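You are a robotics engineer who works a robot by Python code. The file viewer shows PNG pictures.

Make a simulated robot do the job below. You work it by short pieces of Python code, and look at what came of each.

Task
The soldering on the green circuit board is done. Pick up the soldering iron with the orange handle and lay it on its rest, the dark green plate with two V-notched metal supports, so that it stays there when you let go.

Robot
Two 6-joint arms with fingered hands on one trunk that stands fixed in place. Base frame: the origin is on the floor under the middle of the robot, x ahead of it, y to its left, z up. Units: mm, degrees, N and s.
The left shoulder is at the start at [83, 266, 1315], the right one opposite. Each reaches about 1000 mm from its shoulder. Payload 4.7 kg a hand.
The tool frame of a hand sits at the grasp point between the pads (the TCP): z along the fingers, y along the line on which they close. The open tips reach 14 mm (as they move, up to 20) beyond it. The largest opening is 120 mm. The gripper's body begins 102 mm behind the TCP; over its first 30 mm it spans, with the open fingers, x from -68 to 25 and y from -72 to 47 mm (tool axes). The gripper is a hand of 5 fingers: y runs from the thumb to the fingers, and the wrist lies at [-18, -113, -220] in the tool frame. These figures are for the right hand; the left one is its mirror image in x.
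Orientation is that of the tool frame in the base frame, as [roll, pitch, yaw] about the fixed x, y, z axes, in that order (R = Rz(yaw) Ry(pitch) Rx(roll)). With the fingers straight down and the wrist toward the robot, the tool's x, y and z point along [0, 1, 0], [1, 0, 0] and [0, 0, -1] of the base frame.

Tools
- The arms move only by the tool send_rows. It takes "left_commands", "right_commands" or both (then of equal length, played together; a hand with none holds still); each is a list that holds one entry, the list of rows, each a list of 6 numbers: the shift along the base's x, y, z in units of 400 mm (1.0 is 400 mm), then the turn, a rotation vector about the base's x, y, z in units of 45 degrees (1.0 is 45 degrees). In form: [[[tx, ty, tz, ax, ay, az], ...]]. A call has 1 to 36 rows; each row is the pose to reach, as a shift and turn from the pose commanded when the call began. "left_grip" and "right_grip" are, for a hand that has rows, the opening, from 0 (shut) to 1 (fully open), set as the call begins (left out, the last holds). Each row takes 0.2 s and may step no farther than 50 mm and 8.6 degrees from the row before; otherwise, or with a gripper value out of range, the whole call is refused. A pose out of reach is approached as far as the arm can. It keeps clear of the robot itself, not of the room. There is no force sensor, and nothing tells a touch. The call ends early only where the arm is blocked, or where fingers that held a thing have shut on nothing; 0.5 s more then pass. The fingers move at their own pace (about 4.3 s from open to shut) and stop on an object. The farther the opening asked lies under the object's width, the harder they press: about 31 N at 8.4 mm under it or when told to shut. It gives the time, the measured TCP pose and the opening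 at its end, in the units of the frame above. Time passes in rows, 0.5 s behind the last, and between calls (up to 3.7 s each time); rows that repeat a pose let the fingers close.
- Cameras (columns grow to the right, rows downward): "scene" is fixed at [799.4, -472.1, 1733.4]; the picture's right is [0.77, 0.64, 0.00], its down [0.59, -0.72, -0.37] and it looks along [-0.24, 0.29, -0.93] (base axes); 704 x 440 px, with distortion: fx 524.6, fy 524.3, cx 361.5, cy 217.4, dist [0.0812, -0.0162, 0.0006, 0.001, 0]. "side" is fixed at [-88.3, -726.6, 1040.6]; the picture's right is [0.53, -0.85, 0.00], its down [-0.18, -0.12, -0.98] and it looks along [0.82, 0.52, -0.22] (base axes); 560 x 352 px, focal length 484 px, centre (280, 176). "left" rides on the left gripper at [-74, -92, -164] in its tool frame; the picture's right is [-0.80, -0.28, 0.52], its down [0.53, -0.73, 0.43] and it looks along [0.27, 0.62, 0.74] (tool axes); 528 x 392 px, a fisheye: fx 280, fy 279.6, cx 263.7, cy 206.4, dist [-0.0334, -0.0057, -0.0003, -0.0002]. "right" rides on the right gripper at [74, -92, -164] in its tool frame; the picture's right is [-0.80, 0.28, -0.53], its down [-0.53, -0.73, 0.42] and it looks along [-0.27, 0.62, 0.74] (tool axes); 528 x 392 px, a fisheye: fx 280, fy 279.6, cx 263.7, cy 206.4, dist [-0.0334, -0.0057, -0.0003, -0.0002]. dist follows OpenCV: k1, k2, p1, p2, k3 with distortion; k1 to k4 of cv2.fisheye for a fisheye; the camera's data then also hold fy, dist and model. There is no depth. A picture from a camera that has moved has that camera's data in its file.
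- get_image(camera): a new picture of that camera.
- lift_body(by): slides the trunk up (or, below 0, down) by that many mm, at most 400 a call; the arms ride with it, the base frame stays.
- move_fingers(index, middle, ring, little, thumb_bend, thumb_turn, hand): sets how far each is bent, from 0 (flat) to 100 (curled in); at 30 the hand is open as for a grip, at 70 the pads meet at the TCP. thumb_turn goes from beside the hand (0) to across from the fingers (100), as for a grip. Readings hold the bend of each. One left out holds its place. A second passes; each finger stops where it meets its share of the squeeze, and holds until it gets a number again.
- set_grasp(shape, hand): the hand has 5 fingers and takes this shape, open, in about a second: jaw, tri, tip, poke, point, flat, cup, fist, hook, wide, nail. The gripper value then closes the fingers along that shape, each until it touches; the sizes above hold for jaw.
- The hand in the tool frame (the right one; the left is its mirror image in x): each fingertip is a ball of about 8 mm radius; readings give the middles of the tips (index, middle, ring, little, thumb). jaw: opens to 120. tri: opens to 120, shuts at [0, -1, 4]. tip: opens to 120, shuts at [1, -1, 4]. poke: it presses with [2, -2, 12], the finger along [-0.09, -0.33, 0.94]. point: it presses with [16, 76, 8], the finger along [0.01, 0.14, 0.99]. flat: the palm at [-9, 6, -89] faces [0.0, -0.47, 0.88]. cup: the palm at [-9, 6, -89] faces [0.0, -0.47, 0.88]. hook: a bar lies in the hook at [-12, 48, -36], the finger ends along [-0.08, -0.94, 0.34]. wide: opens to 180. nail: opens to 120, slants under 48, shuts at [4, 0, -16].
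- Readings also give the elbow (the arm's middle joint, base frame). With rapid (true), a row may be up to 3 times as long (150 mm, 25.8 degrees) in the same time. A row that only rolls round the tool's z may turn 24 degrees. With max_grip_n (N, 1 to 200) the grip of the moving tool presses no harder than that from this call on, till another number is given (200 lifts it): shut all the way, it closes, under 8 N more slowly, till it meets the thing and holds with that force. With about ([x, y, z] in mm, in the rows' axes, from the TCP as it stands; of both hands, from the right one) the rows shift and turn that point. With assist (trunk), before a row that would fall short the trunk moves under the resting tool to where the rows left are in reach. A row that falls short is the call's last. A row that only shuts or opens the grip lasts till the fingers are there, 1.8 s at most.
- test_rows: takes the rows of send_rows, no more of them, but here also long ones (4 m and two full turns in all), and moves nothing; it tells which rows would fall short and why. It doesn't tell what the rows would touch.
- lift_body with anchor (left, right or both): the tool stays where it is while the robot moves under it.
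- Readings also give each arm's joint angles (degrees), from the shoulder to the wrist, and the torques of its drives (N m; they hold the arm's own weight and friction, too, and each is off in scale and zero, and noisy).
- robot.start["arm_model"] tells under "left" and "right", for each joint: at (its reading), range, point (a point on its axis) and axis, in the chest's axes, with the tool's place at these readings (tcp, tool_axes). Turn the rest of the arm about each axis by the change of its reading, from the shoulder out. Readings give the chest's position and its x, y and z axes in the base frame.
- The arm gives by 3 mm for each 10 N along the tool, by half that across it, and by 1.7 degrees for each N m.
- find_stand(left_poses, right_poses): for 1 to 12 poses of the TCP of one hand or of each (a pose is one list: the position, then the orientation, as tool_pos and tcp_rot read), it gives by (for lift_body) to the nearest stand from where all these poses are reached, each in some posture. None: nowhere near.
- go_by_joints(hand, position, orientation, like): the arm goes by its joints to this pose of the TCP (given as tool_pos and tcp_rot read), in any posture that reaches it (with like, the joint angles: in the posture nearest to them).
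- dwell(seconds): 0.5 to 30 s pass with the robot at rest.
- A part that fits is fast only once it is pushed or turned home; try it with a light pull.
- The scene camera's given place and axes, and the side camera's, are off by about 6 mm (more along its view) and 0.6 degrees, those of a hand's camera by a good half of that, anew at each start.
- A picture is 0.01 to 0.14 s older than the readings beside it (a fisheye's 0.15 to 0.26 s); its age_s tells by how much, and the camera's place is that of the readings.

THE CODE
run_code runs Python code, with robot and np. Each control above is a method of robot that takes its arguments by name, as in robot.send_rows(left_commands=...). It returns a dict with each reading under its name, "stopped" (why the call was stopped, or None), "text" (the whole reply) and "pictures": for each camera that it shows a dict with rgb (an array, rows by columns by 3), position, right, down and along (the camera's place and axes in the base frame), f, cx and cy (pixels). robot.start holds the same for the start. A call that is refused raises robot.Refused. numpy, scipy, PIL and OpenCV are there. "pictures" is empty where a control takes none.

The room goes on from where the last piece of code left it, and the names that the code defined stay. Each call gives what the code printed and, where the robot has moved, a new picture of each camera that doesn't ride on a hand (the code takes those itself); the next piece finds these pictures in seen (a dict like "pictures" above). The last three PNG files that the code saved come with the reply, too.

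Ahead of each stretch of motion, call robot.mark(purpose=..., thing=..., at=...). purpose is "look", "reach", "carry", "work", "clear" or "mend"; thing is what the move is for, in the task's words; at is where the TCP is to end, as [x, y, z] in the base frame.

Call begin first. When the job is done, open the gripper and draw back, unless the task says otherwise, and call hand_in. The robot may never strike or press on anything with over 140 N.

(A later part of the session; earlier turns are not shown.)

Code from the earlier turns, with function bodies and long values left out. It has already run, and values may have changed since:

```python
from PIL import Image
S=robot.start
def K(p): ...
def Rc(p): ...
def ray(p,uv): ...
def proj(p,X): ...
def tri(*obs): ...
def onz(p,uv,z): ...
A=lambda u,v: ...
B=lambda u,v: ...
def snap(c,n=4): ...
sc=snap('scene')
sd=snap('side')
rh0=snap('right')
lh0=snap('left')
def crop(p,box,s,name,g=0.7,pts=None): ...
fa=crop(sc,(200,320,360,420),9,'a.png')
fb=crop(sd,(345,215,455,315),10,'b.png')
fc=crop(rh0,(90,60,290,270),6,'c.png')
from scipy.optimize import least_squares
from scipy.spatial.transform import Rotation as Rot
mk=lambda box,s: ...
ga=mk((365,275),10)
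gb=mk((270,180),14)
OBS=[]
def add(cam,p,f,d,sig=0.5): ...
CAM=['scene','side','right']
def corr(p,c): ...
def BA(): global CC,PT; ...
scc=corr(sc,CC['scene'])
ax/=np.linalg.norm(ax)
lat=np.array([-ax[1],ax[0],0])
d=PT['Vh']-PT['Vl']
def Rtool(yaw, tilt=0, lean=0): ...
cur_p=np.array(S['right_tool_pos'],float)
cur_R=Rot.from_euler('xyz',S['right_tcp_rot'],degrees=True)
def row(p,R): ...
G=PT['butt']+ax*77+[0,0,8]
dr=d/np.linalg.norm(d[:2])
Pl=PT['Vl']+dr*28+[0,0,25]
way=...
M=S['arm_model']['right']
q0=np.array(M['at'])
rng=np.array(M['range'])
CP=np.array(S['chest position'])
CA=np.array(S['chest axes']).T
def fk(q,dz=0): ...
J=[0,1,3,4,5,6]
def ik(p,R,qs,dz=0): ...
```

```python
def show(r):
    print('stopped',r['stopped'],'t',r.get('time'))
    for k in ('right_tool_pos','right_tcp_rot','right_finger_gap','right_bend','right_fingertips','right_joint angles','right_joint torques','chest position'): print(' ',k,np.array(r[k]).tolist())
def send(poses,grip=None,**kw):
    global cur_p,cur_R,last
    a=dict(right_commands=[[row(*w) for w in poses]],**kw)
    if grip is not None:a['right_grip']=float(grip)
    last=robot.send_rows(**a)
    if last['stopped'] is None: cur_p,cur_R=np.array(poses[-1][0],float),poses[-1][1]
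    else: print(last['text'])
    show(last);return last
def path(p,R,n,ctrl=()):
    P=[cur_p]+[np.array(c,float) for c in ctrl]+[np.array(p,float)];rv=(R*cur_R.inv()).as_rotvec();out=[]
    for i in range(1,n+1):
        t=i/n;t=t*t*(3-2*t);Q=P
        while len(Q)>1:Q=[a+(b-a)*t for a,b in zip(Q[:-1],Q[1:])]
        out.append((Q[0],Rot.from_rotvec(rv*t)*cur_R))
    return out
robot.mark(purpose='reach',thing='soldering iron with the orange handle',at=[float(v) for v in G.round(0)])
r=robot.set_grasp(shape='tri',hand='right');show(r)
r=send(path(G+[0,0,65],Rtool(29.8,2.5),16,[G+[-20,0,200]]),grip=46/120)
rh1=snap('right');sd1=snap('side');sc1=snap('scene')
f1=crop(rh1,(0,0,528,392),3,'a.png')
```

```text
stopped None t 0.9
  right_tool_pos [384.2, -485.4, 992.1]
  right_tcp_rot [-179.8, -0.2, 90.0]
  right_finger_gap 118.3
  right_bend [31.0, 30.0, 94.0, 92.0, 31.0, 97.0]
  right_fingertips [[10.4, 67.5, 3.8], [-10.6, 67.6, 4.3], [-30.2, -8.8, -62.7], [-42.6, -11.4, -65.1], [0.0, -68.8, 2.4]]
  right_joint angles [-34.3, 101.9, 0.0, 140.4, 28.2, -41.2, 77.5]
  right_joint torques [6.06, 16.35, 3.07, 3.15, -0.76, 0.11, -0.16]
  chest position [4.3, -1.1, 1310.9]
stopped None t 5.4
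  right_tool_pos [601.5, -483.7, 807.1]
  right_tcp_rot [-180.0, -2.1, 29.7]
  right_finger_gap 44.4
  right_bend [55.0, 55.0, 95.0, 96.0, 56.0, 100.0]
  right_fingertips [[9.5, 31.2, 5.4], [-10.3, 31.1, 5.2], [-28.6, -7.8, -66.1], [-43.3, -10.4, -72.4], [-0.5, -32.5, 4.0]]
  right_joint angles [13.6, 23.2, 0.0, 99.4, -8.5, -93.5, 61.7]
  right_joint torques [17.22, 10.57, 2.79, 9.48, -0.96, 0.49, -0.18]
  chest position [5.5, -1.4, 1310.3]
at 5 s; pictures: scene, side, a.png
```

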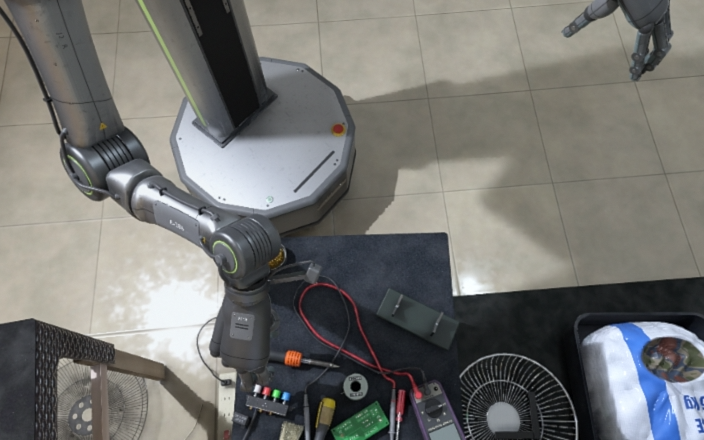

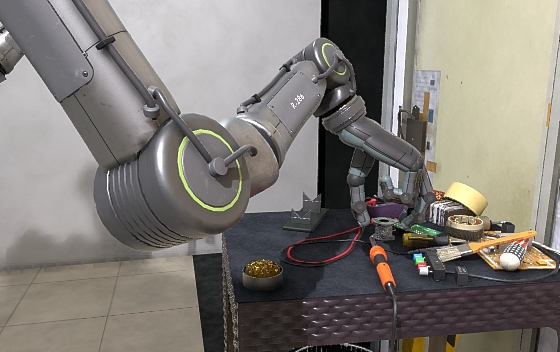

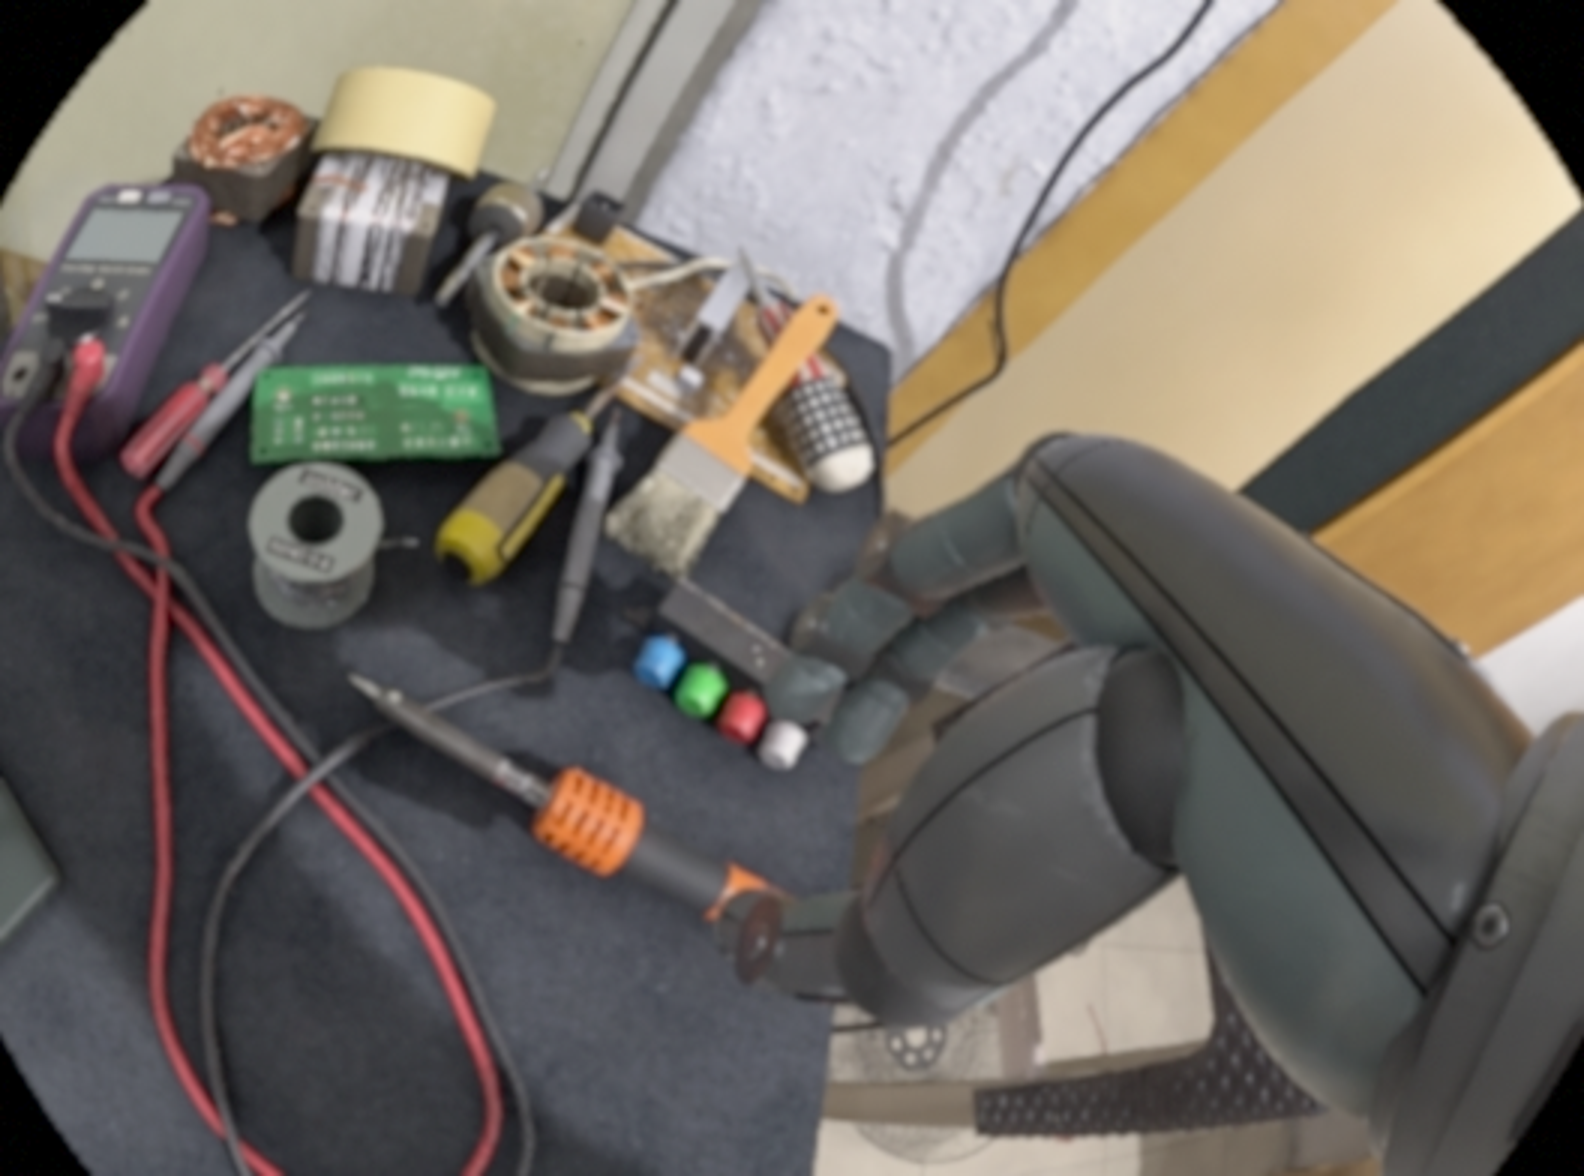

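```python
def meas(r): return np.array(r['right_tool_pos'],float),Rot.from_euler('xyz',r['right_tcp_rot'],degrees=True)
def tips(r):
    p,R=meas(r);return p+R.apply(np.array(r['right_fingertips'],float))
r1=r;T1=tips(r1);print(T1.round(1));print(fk(np.array(r['right_joint angles']))[0])
f1=crop(corr(rh1,CC['right']),(70,110,310,340),6,'a.png',pts=np.r_[T1[[0,1,4]],[PT[k] for k in('tip','spool','blue','white','dot')]])
f2=crop(corr(sd1,CC['side']),(335,170,455,300),9,'b.png',pts=T1[[0,1,4]])
f3=crop(sc,(235,340,435,440),7,'c.png')
```

```text
[[ 625.4 -506.   802.1]
 [ 608.1 -515.7  801.5]
 [ 570.7 -492.3  872.1]
 [ 556.5 -497.4  877.9]
 [ 585.1 -455.6  803.1]]
[ 598.70055385 -482.98212675  811.02870433]
at 5 s; pictures: a.png, b.png, c.png
```

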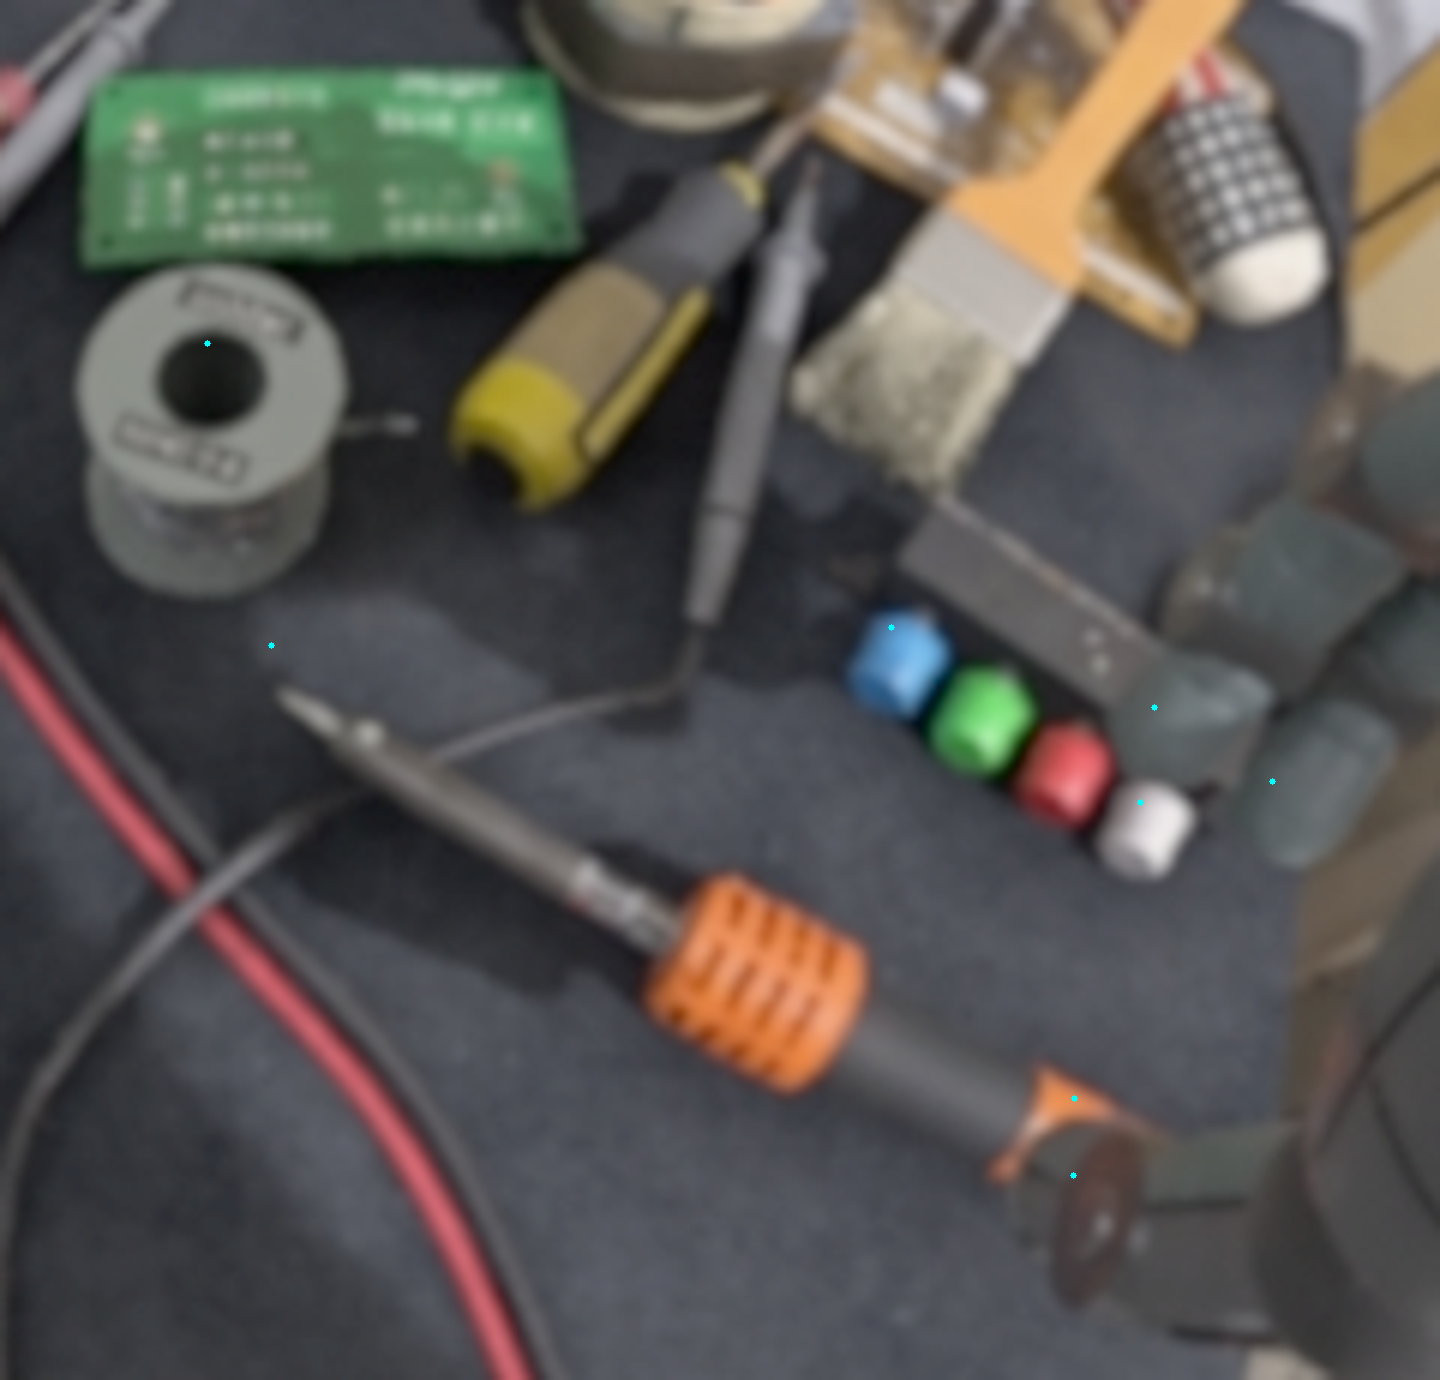

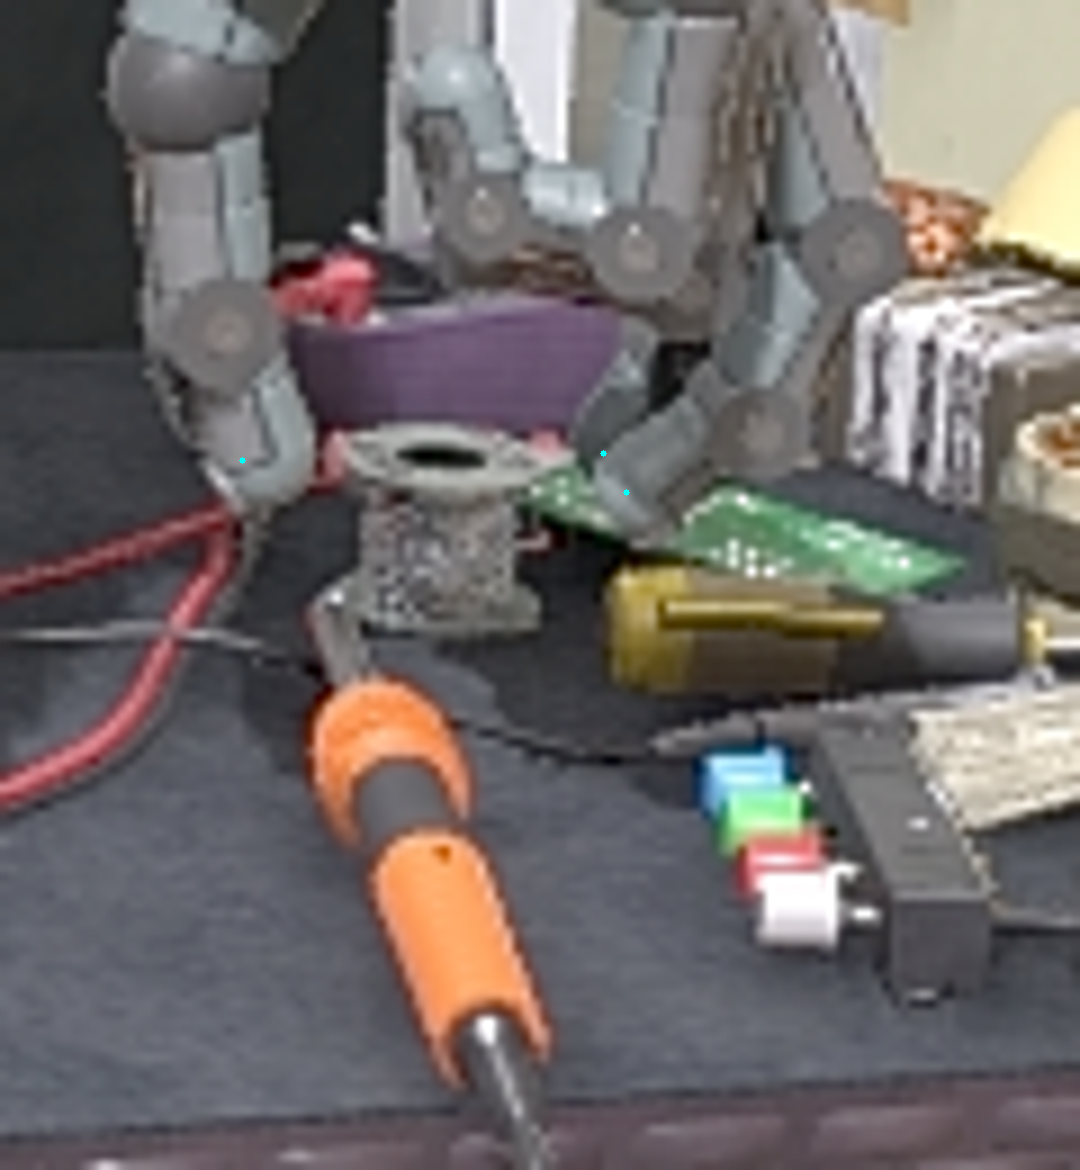

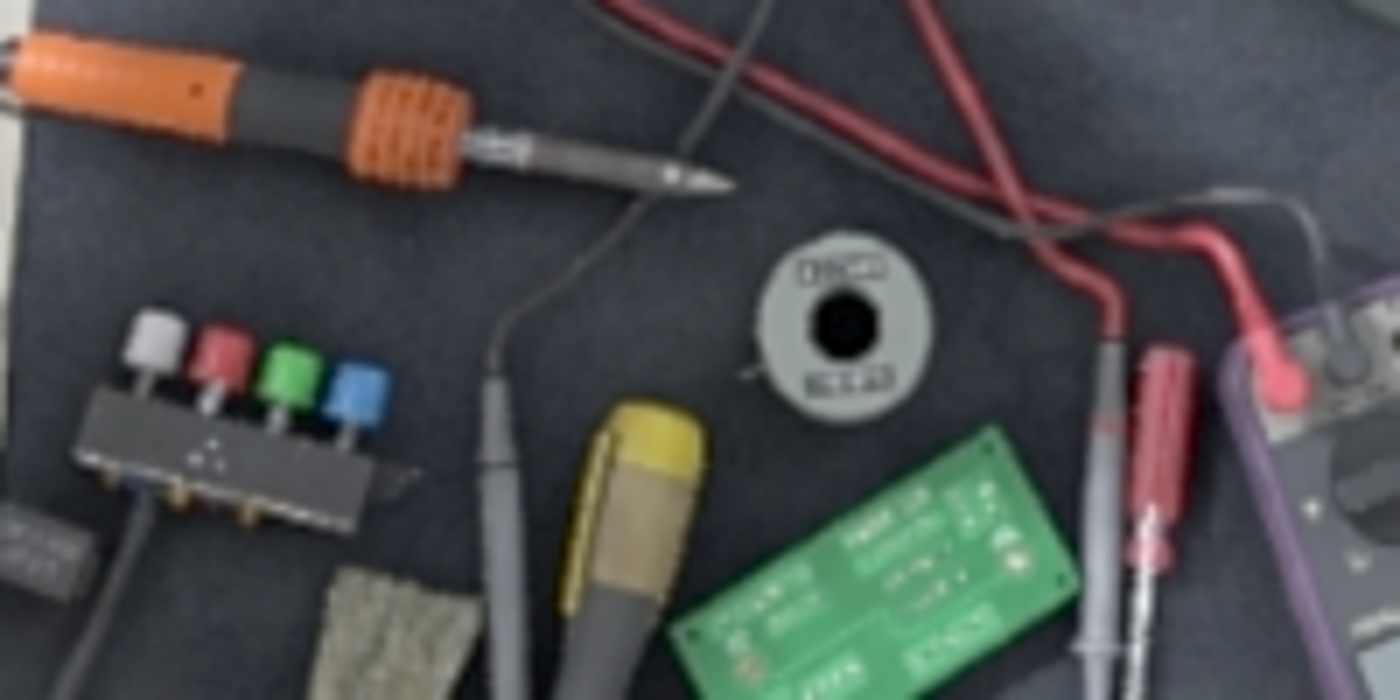

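```python
add('right',rh1,f1,dict(tip=(277,690),spool=(211,379),blue=(899,664),white=(1146,829),green=(981,721),red=(1066,775),p1=(82,268),p2=(583,247),p3=(95,77),probe=(702,622),sw=(897,560),collar=(757,984),wire=(405,422)),0.6)
add('scene',sc,f3,dict(green=(290,375),red=(222,357),p1=(994,423),p2=(665,630),p3=(1084,584),probe=(495,376),sw=(376,459),collar=(410,130),wire=(742,378)))
add('side',sd1,f2,dict(p2=(966,564),probe=(655,743),collar=(392,765)),0.7)
add('right',rh0,fc,dict(green=(975,838),red=(979,885),collar=(802,762),probe=(922,712)),0.8)
OBS[:]=[o for o in OBS if not(o[0]=='side' and o[2]=='tip')]
KN=[('side',sd1,T1[4],f2(262,462),1.2),('side',sd1,T1[1],f2(642,490),1.5),('right',rh1,T1[0],f1(1172,720),3),('right',rh1,T1[1],f1(1292,795),3),('right',rh1,T1[4],f1(1072,1190),3)]
def BA():
    global PT,CC
    names=[n for n in dict.fromkeys(o[2] for o in OBS) if sum(o[2]==n for o in OBS)>1]
    X0=np.array([tri(*[(o[1],o[3]) for o in OBS if o[2]==n])[0] for n in names])
    sg=np.array([[4,4,7,.4,.4,.4],[4,4,7,.4,.4,.4],[2.2,2.2,3.5,.23,.23,.23]])
    ob=[o for o in OBS if o[2] in names]
    def f(x):
        c=x[:18].reshape(3,6);X=x[18:].reshape(-1,3)
        r=[(c/sg).ravel()]
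        for cam,p,n,uv,s in ob: r.append((proj(corr(p,c[CAM.index(cam)]),X[names.index(n)])[0]-uv)/s)
        for cam,p,Y,uv,s in KN: r.append((proj(corr(p,c[CAM.index(cam)]),Y)[0]-uv)/s)
        return np.concatenate(r)
    s=least_squares(f,np.r_[np.zeros(18),X0.ravel()],loss='soft_l1',f_scale=1.5)
    CC=dict(zip(CAM,s.x[:18].reshape(3,6)));PT=dict(zip(names,s.x[18:].reshape(-1,3)))
    sd_=np.sqrt(np.diag(np.linalg.inv(s.jac.T@s.jac)))[18:].reshape(-1,3)
    for k in CC: print(k,CC[k].round(2))
    for i,n in enumerate(names): print(n,PT[n].round(1),sd_[i].round(1))
    r=s.fun[18:].reshape(-1,2)
    print('rms',np.sqrt((r**2).mean()),[(o[0],o[2],e.round(1)) for o,e in zip(ob+KN,r) if np.abs(e).max()>1.7])
BA()
ax=PT['tip']-PT['butt'];L=np.linalg.norm(ax);ax/=L
print(L,np.degrees(np.arctan2(ax[1],ax[0])),np.degrees(np.arcsin(ax[2])))
PROF=[(0,8.5),(60,10.4),(61,9),(91,9),(93,12.5),(100,14.5),(116,14),(121,11.5),(123,4),(150,4),(178,4),(194,0)]
def iron_pts(b,a,p):
    out=[]
    for s,r_ in PROF:
        c=b+a*s;n=np.cross(a,c-p['position']);n/=np.linalg.norm(n);out+=[c+n*r_,c-n*r_]
    return np.array(out)
p=corr(rh1,CC['right']);crop(p,(100,200,290,330),7,'a.png',pts=iron_pts(PT['butt'],ax,p))
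p=corr(sd1,CC['side']);crop(p,(335,170,455,300),9,'b.png',pts=np.r_[T1[[0,1,4]],iron_pts(PT['butt'],ax,p)])
p=corr(sc,CC['scene']);crop(p,(200,320,360,400),9,'c.png',pts=iron_pts(PT['butt'],ax,p))
```

```text
scene [-0.54  2.03  4.25  0.36  0.06  0.26]
side [ 0.78  0.01  2.79  0.48 -0.03 -0.33]
right [-1.36 -3.23 -5.05  0.13  0.43 -0.1 ]
tip [ 704.5 -419.9  736.6] [1.4 1.2 2.3]
butt [ 537.2 -516.8  729.8] [1.2 1.  1.6]
dot [ 580.8 -491.3  741. ] [1.2 1.  1.6]
spool [ 748.7 -428.6  753.8] [1.5 1.2 1.8]
blue [ 662.6 -519.5  731.5] [1.1 1.1 2. ]
white [ 613.9 -543.2  730.1] [1.  1.  1.6]
Vl [ 716.1 -267.6  739.9] [1.8 1.8 2.2]
Vh [ 793.5 -250.7  754.6] [2.1 2.  2.4]
lA [ 711.9 -248.9  759.4] [1.8 1.8 2.2]
lB [ 721.1 -287.3  758.1] [1.8 1.7 2.2]
hA [ 789.  -230.7  773.7] [2.1 2.  2.3]
hB [ 798.4 -269.7  773.5] [2.1 1.9 2.3]
c1 [ 681.1 -246.8  728.5] [1.8 1.9 2.2]
c2 [ 694.  -303.2  729.3] [1.7 1.7 2.1]
cn [ 396.  -349.1  720.6] [2.1 2.1 2.8]
cf [699.3 -79.9 721.7] [3.  3.5 4. ]
c3 [ 838.5 -268.6  728.8] [2.2 2.  2.6]
green [ 646.4 -527.2  730.9] [1.1 1.2 2.1]
red [ 630.2 -535.1  731.4] [1.  1.1 2.1]
p1 [ 792.3 -421.1  732.6] [1.8 1.4 2.4]
p2 [ 759.5 -510.5  734.8] [1.5 1.3 2.5]
p3 [ 832.8 -436.3  734.5] [1.9 1.4 2.3]
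probe [ 686.5 -494.5  725.2] [1.2 1.1 1.8]
sw [ 677.7 -527.5  737.3] [1.1 1.3 2.2]
collar [ 629.3 -463.3  733.7] [1.1 1.1 1.7]
wire [ 734.  -457.2  744.6] [1.6 1.4 2.4]
rms 1.6108985664889737 [('right', 'Vh', array([-1.2, -2.3])), ('scene', 'wire', array([-4.3,  0.3])), ('side', 'p2', array([-18.7,   4.9]))]
193.47173970893365 30.099014094265538 1.995066117540802
at 5 s; pictures: a.png, b.png, c.png
```

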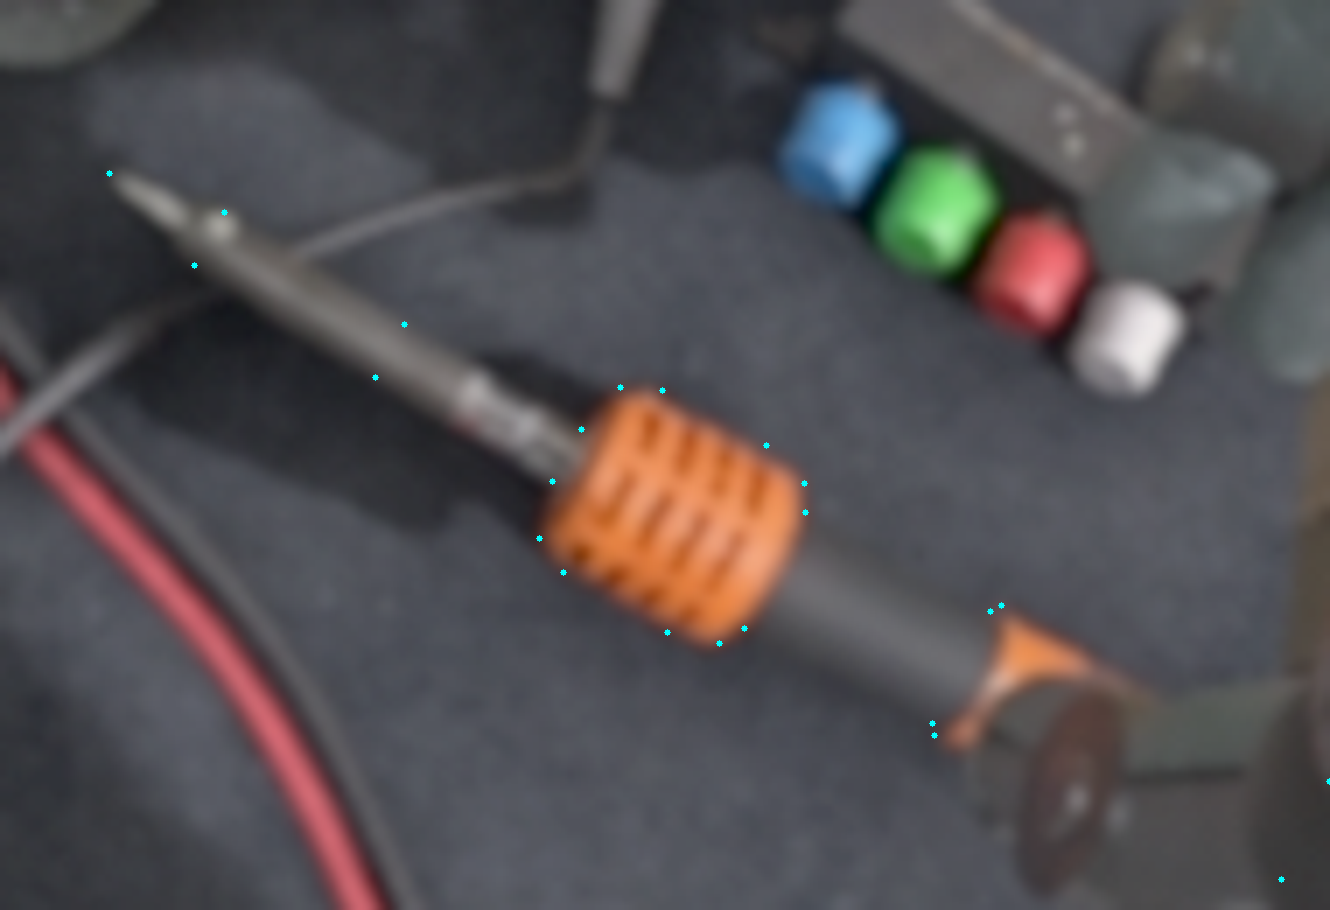

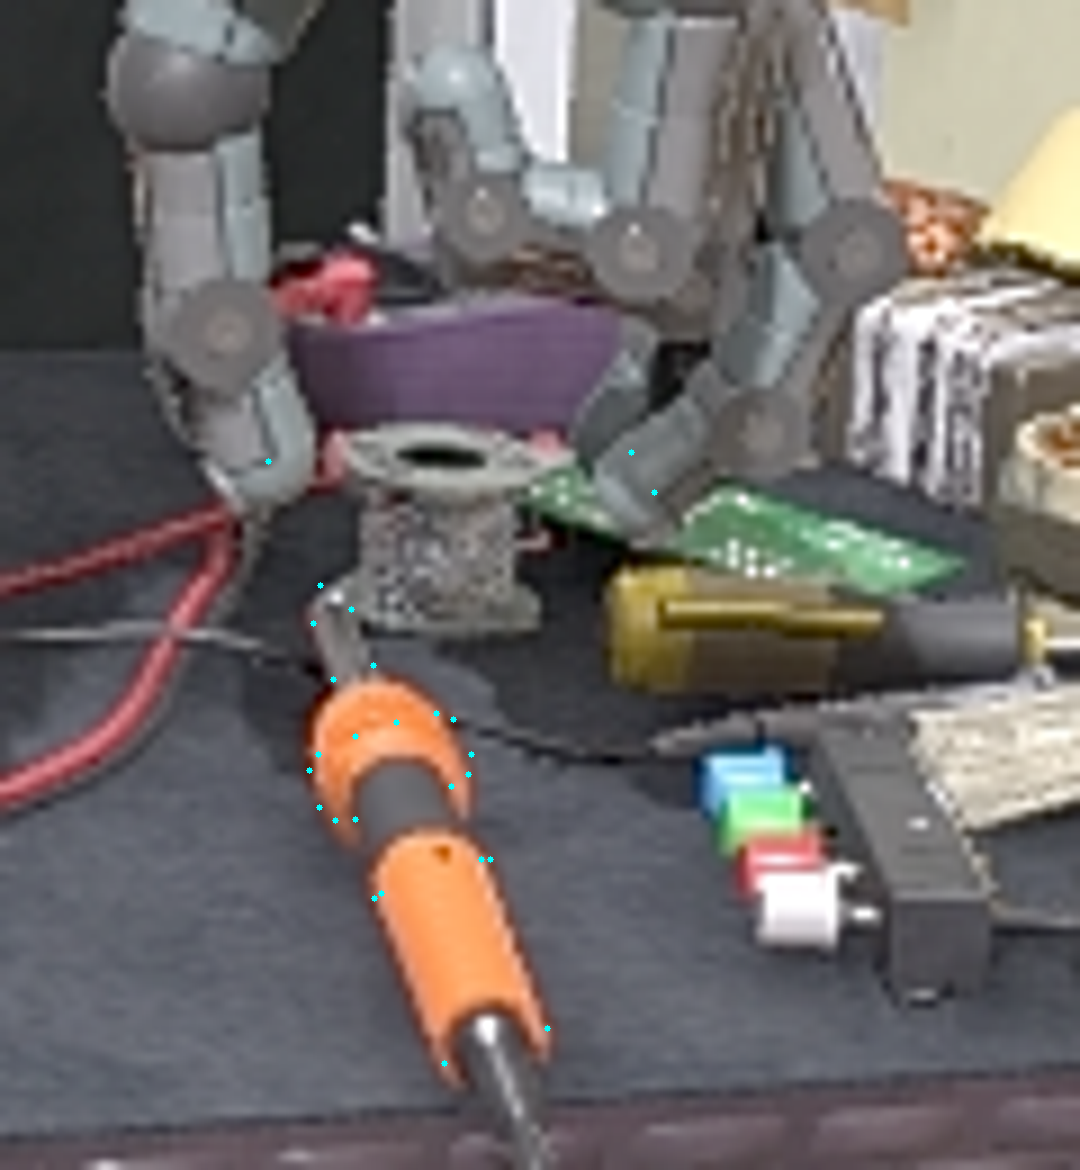

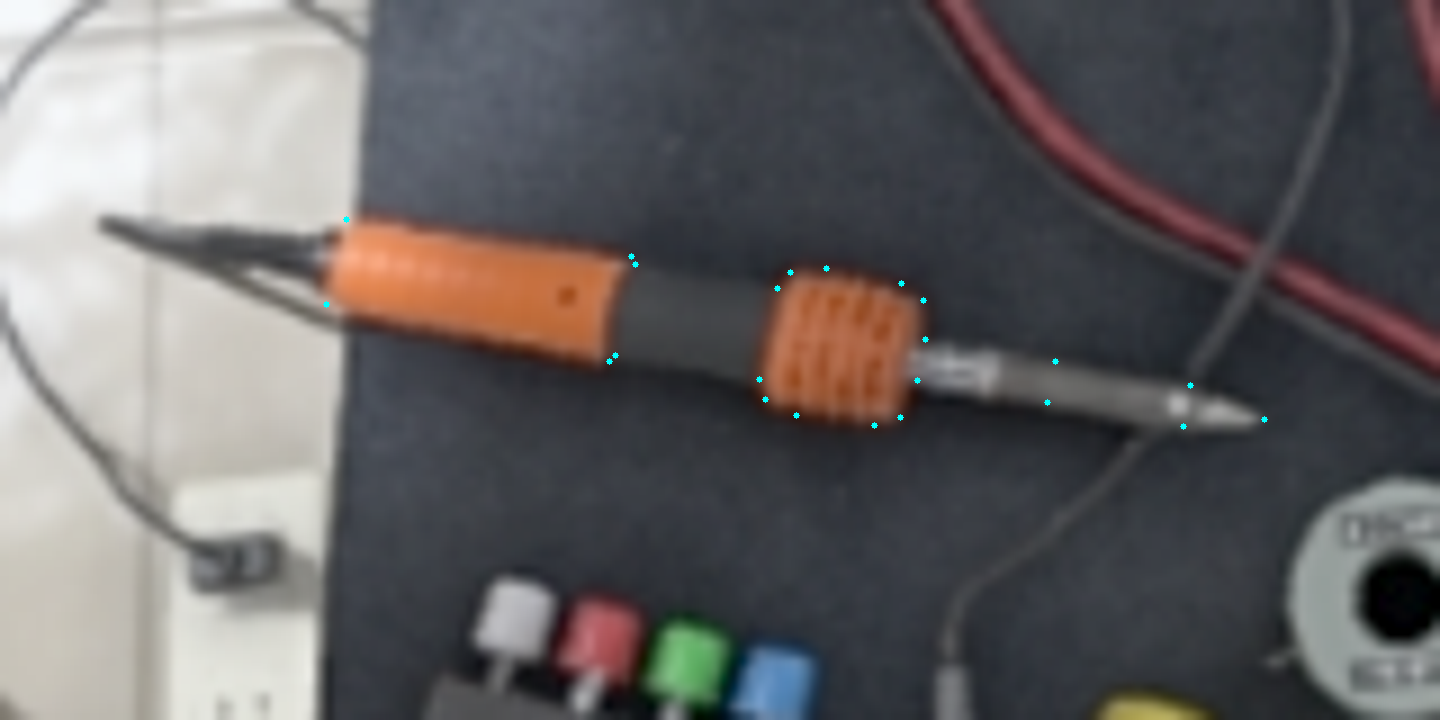

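```python
OBS[:]=[o for o in OBS if not((o[0]=='side' and o[2]=='p2') or o[2]=='wire')]
import io,contextlib
with contextlib.redirect_stdout(io.StringIO()): BA()
ax=PT['tip']-PT['butt'];ax/=np.linalg.norm(ax)
C=PT['butt']+ax*73.5;print(C,{k:PT[k].round(1) for k in('butt','tip','collar','Vl','Vh','cn','cf')},CC)
yaw=np.degrees(np.arctan2(ax[1],ax[0]))
Rg=Rtool(yaw,2.4,-3)
Gm=C-Rg.apply([0,0,3.7])
off=cur_p-meas(last)[0];print(Gm,off)
robot.mark(purpose='reach',thing='soldering iron with the orange handle',at=[float(v) for v in Gm.round(0)])
r=send(path(Gm+off,Rtool(yaw,2.8,-3),9,[Gm+off+[0,0,40]]),grip=31/120)
r2=r;rh2=snap('right');sd2=snap('side');T=tips(r);print(T.round(1))
p=corr(rh2,CC['right']);crop(p,(130,140,400,350),5,'a.png',pts=np.r_[T[[0,1,4]],iron_pts(PT['butt'],ax,p)])
p=corr(sd2,CC['side']);crop(p,(335,200,455,310),9,'b.png',pts=T[[0,1,4]])
```

```text
[ 600.79156533 -480.27150494  732.52869525] {'butt': array([ 537.3, -517.2,  730. ]), 'tip': array([ 703.9, -420.4,  736.6]), 'collar': array([ 629.1, -463.7,  734. ]), 'Vl': array([ 715.6, -268.4,  739.9]), 'Vh': array([ 792.7, -251.5,  754.7]), 'cn': array([ 396.1, -349.7,  720. ]), 'cf': array([698.7, -81.1, 721.2])} {'scene': array([-0.55424323,  2.15660326,  6.63649472,  0.39208174,  0.10643491,
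        0.28507638]), 'side': array([-0.63057815,  0.4562933 ,  2.28873136,  0.4736171 , -0.11670659,
       -0.1024327 ]), 'right': array([-1.27242797, -2.90761252, -3.63761763,  0.1094255 ,  0.4261689 ,
       -0.04905131])}
[ 600.5605107  -480.18177196  736.22038344] [ 4.91288996  0.78158109 -1.78153988]
stopped None t 7.7
  right_tool_pos [602.1, -479.9, 737.0]
  right_tcp_rot [177.0, -2.4, 29.9]
  right_finger_gap 29.5
  right_bend [59.0, 60.0, 95.0, 96.0, 60.0, 100.0]
  right_fingertips [[9.5, 23.8, 5.4], [-10.0, 23.3, 4.8], [-30.0, -7.5, -65.9], [-43.3, -10.4, -72.4], [-1.0, -25.4, 3.4]]
  right_joint angles [11.0, 18.0, 0.0, 91.0, -16.5, -80.8, 63.9]
  right_joint torques [15.38, 8.54, 3.08, 10.44, -1.04, 0.52, -0.14]
  chest position [5.6, -1.3, 1310.2]
[[ 622.5 -495.9  733.3]
 [ 605.3 -505.2  733. ]
 [ 568.3 -486.7  801.1]
 [ 554.9 -490.7  806.9]
 [ 588.8 -458.5  732.2]]
at 8 s; pictures: scene, side, a.png, b.png
```

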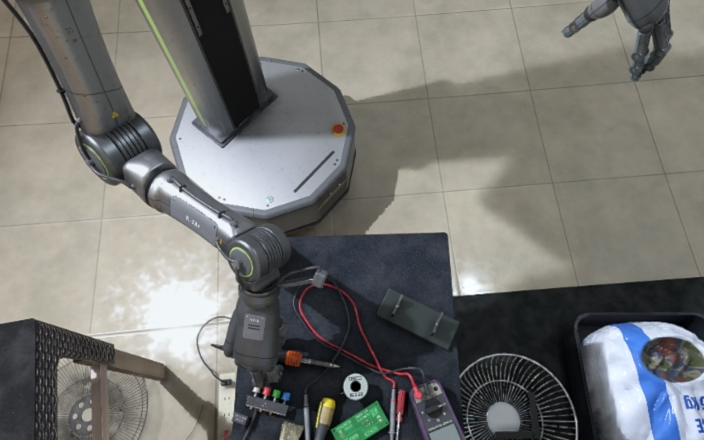

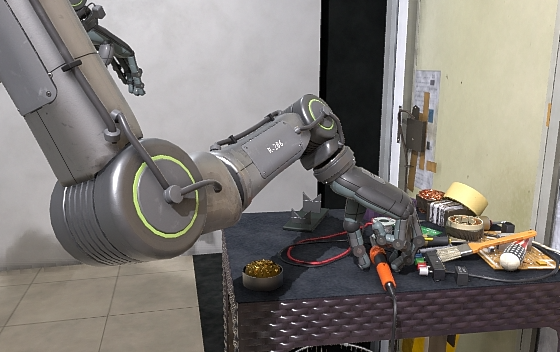

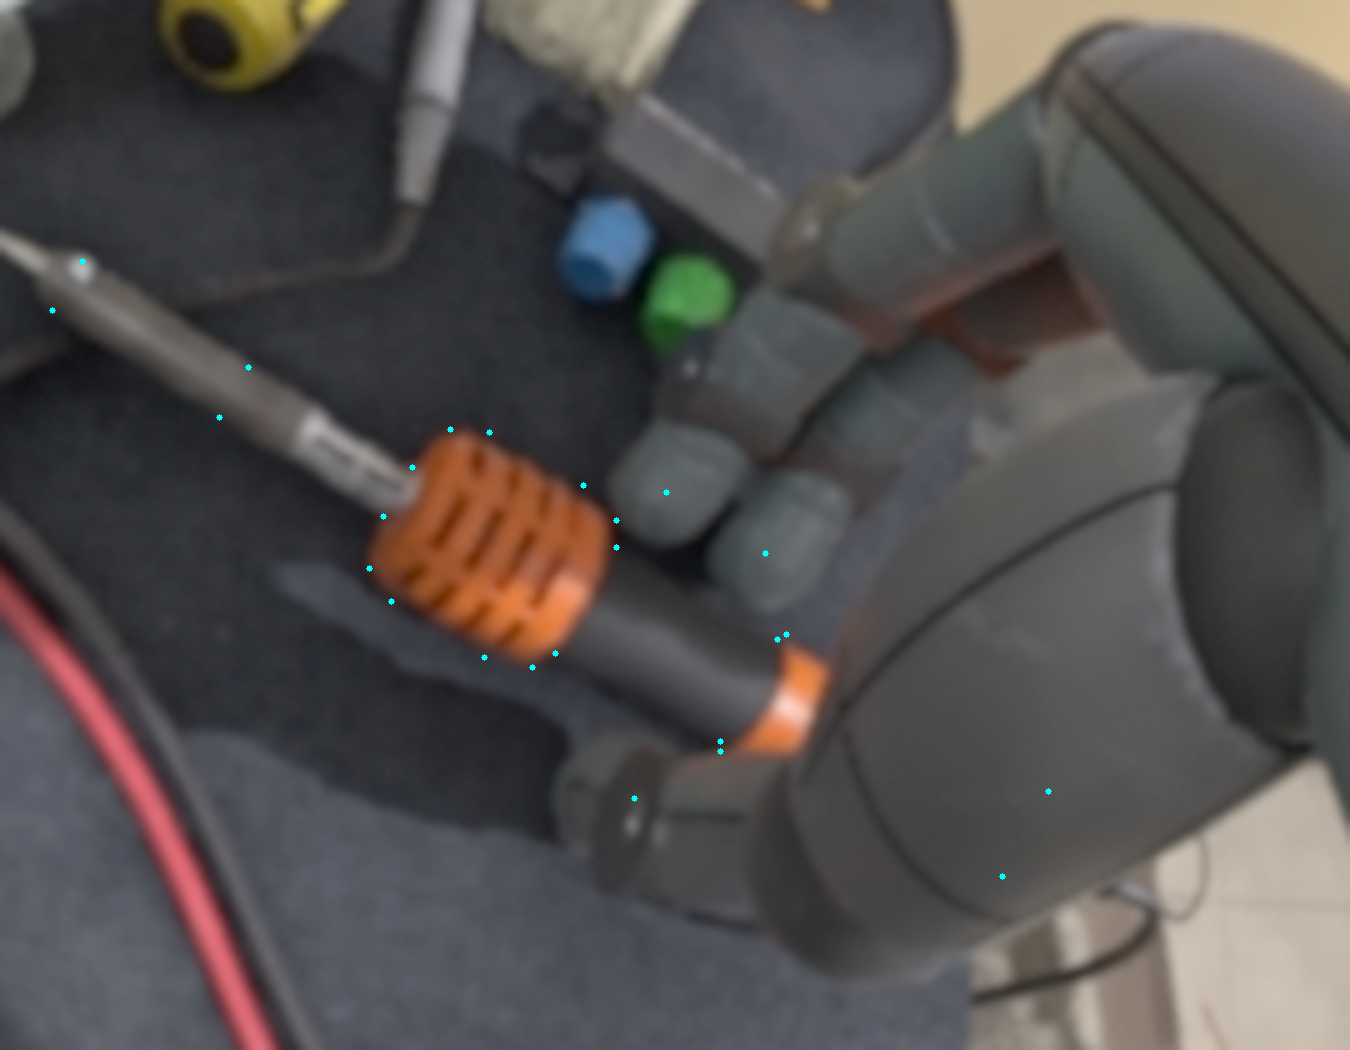

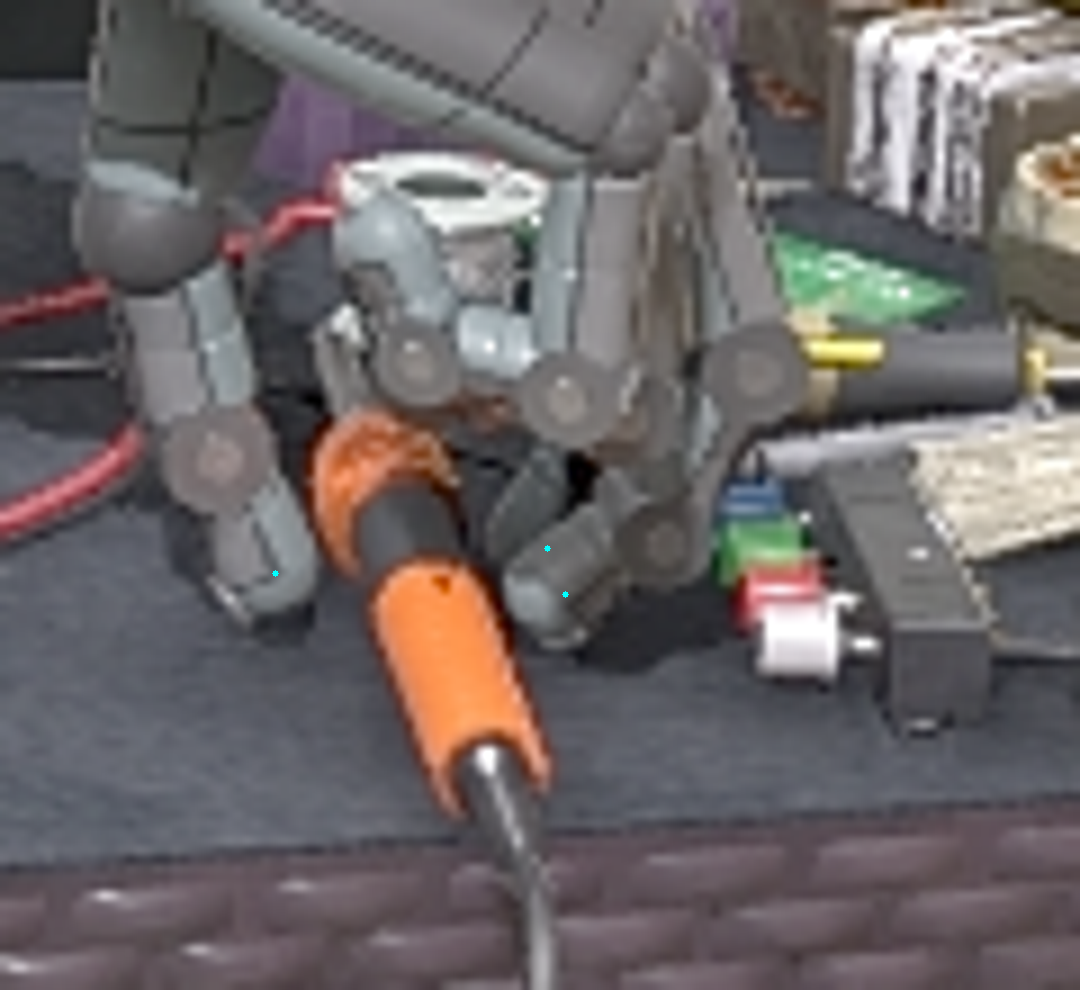

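```python
tgt=cur_p-ax*2.2+[0,0,-1.7]
r=send(path(tgt,cur_R,1)*4,grip=0,max_grip_n=16)
r3=r;rh3=snap('right');sd3=snap('side');T=tips(r);print(T.round(1))
p=corr(rh3,CC['right']);f3a=crop(p,(110,140,380,350),5,'a.png',pts=np.r_[T[[0,1,4]],iron_pts(PT['butt'],ax,p)])
p=corr(sd3,CC['side']);crop(p,(335,200,455,310),9,'b.png',pts=T[[0,1,4]])
```

```text
stopped None t 9.0
  right_tool_pos [599.7, -478.9, 736.5]
  right_tcp_rot [177.0, -2.4, 29.9]
  right_finger_gap 13.7
  right_bend [66.0, 66.0, 97.0, 98.0, 65.0, 100.0]
  right_fingertips [[10.2, 14.3, 2.8], [-11.1, 14.0, 4.4], [-29.4, -7.8, -68.7], [-42.7, -9.0, -77.9], [-0.4, -16.3, 3.8]]
  right_joint angles [10.7, 17.9, 0.0, 91.1, -16.5, -80.7, 63.9]
  right_joint torques [15.54, 8.3, 3.1, 10.29, -1.08, 0.46, -0.15]
  chest position [5.6, -1.4, 1310.2]
[[ 615.8 -486.3  734.9]
 [ 597.3 -496.7  732.4]
 [ 566.1 -485.1  803.4]
 [ 553.4 -490.5  812. ]
 [ 591.5 -465.1  731.8]]
at 9 s; pictures: scene, side, a.png, b.png
```

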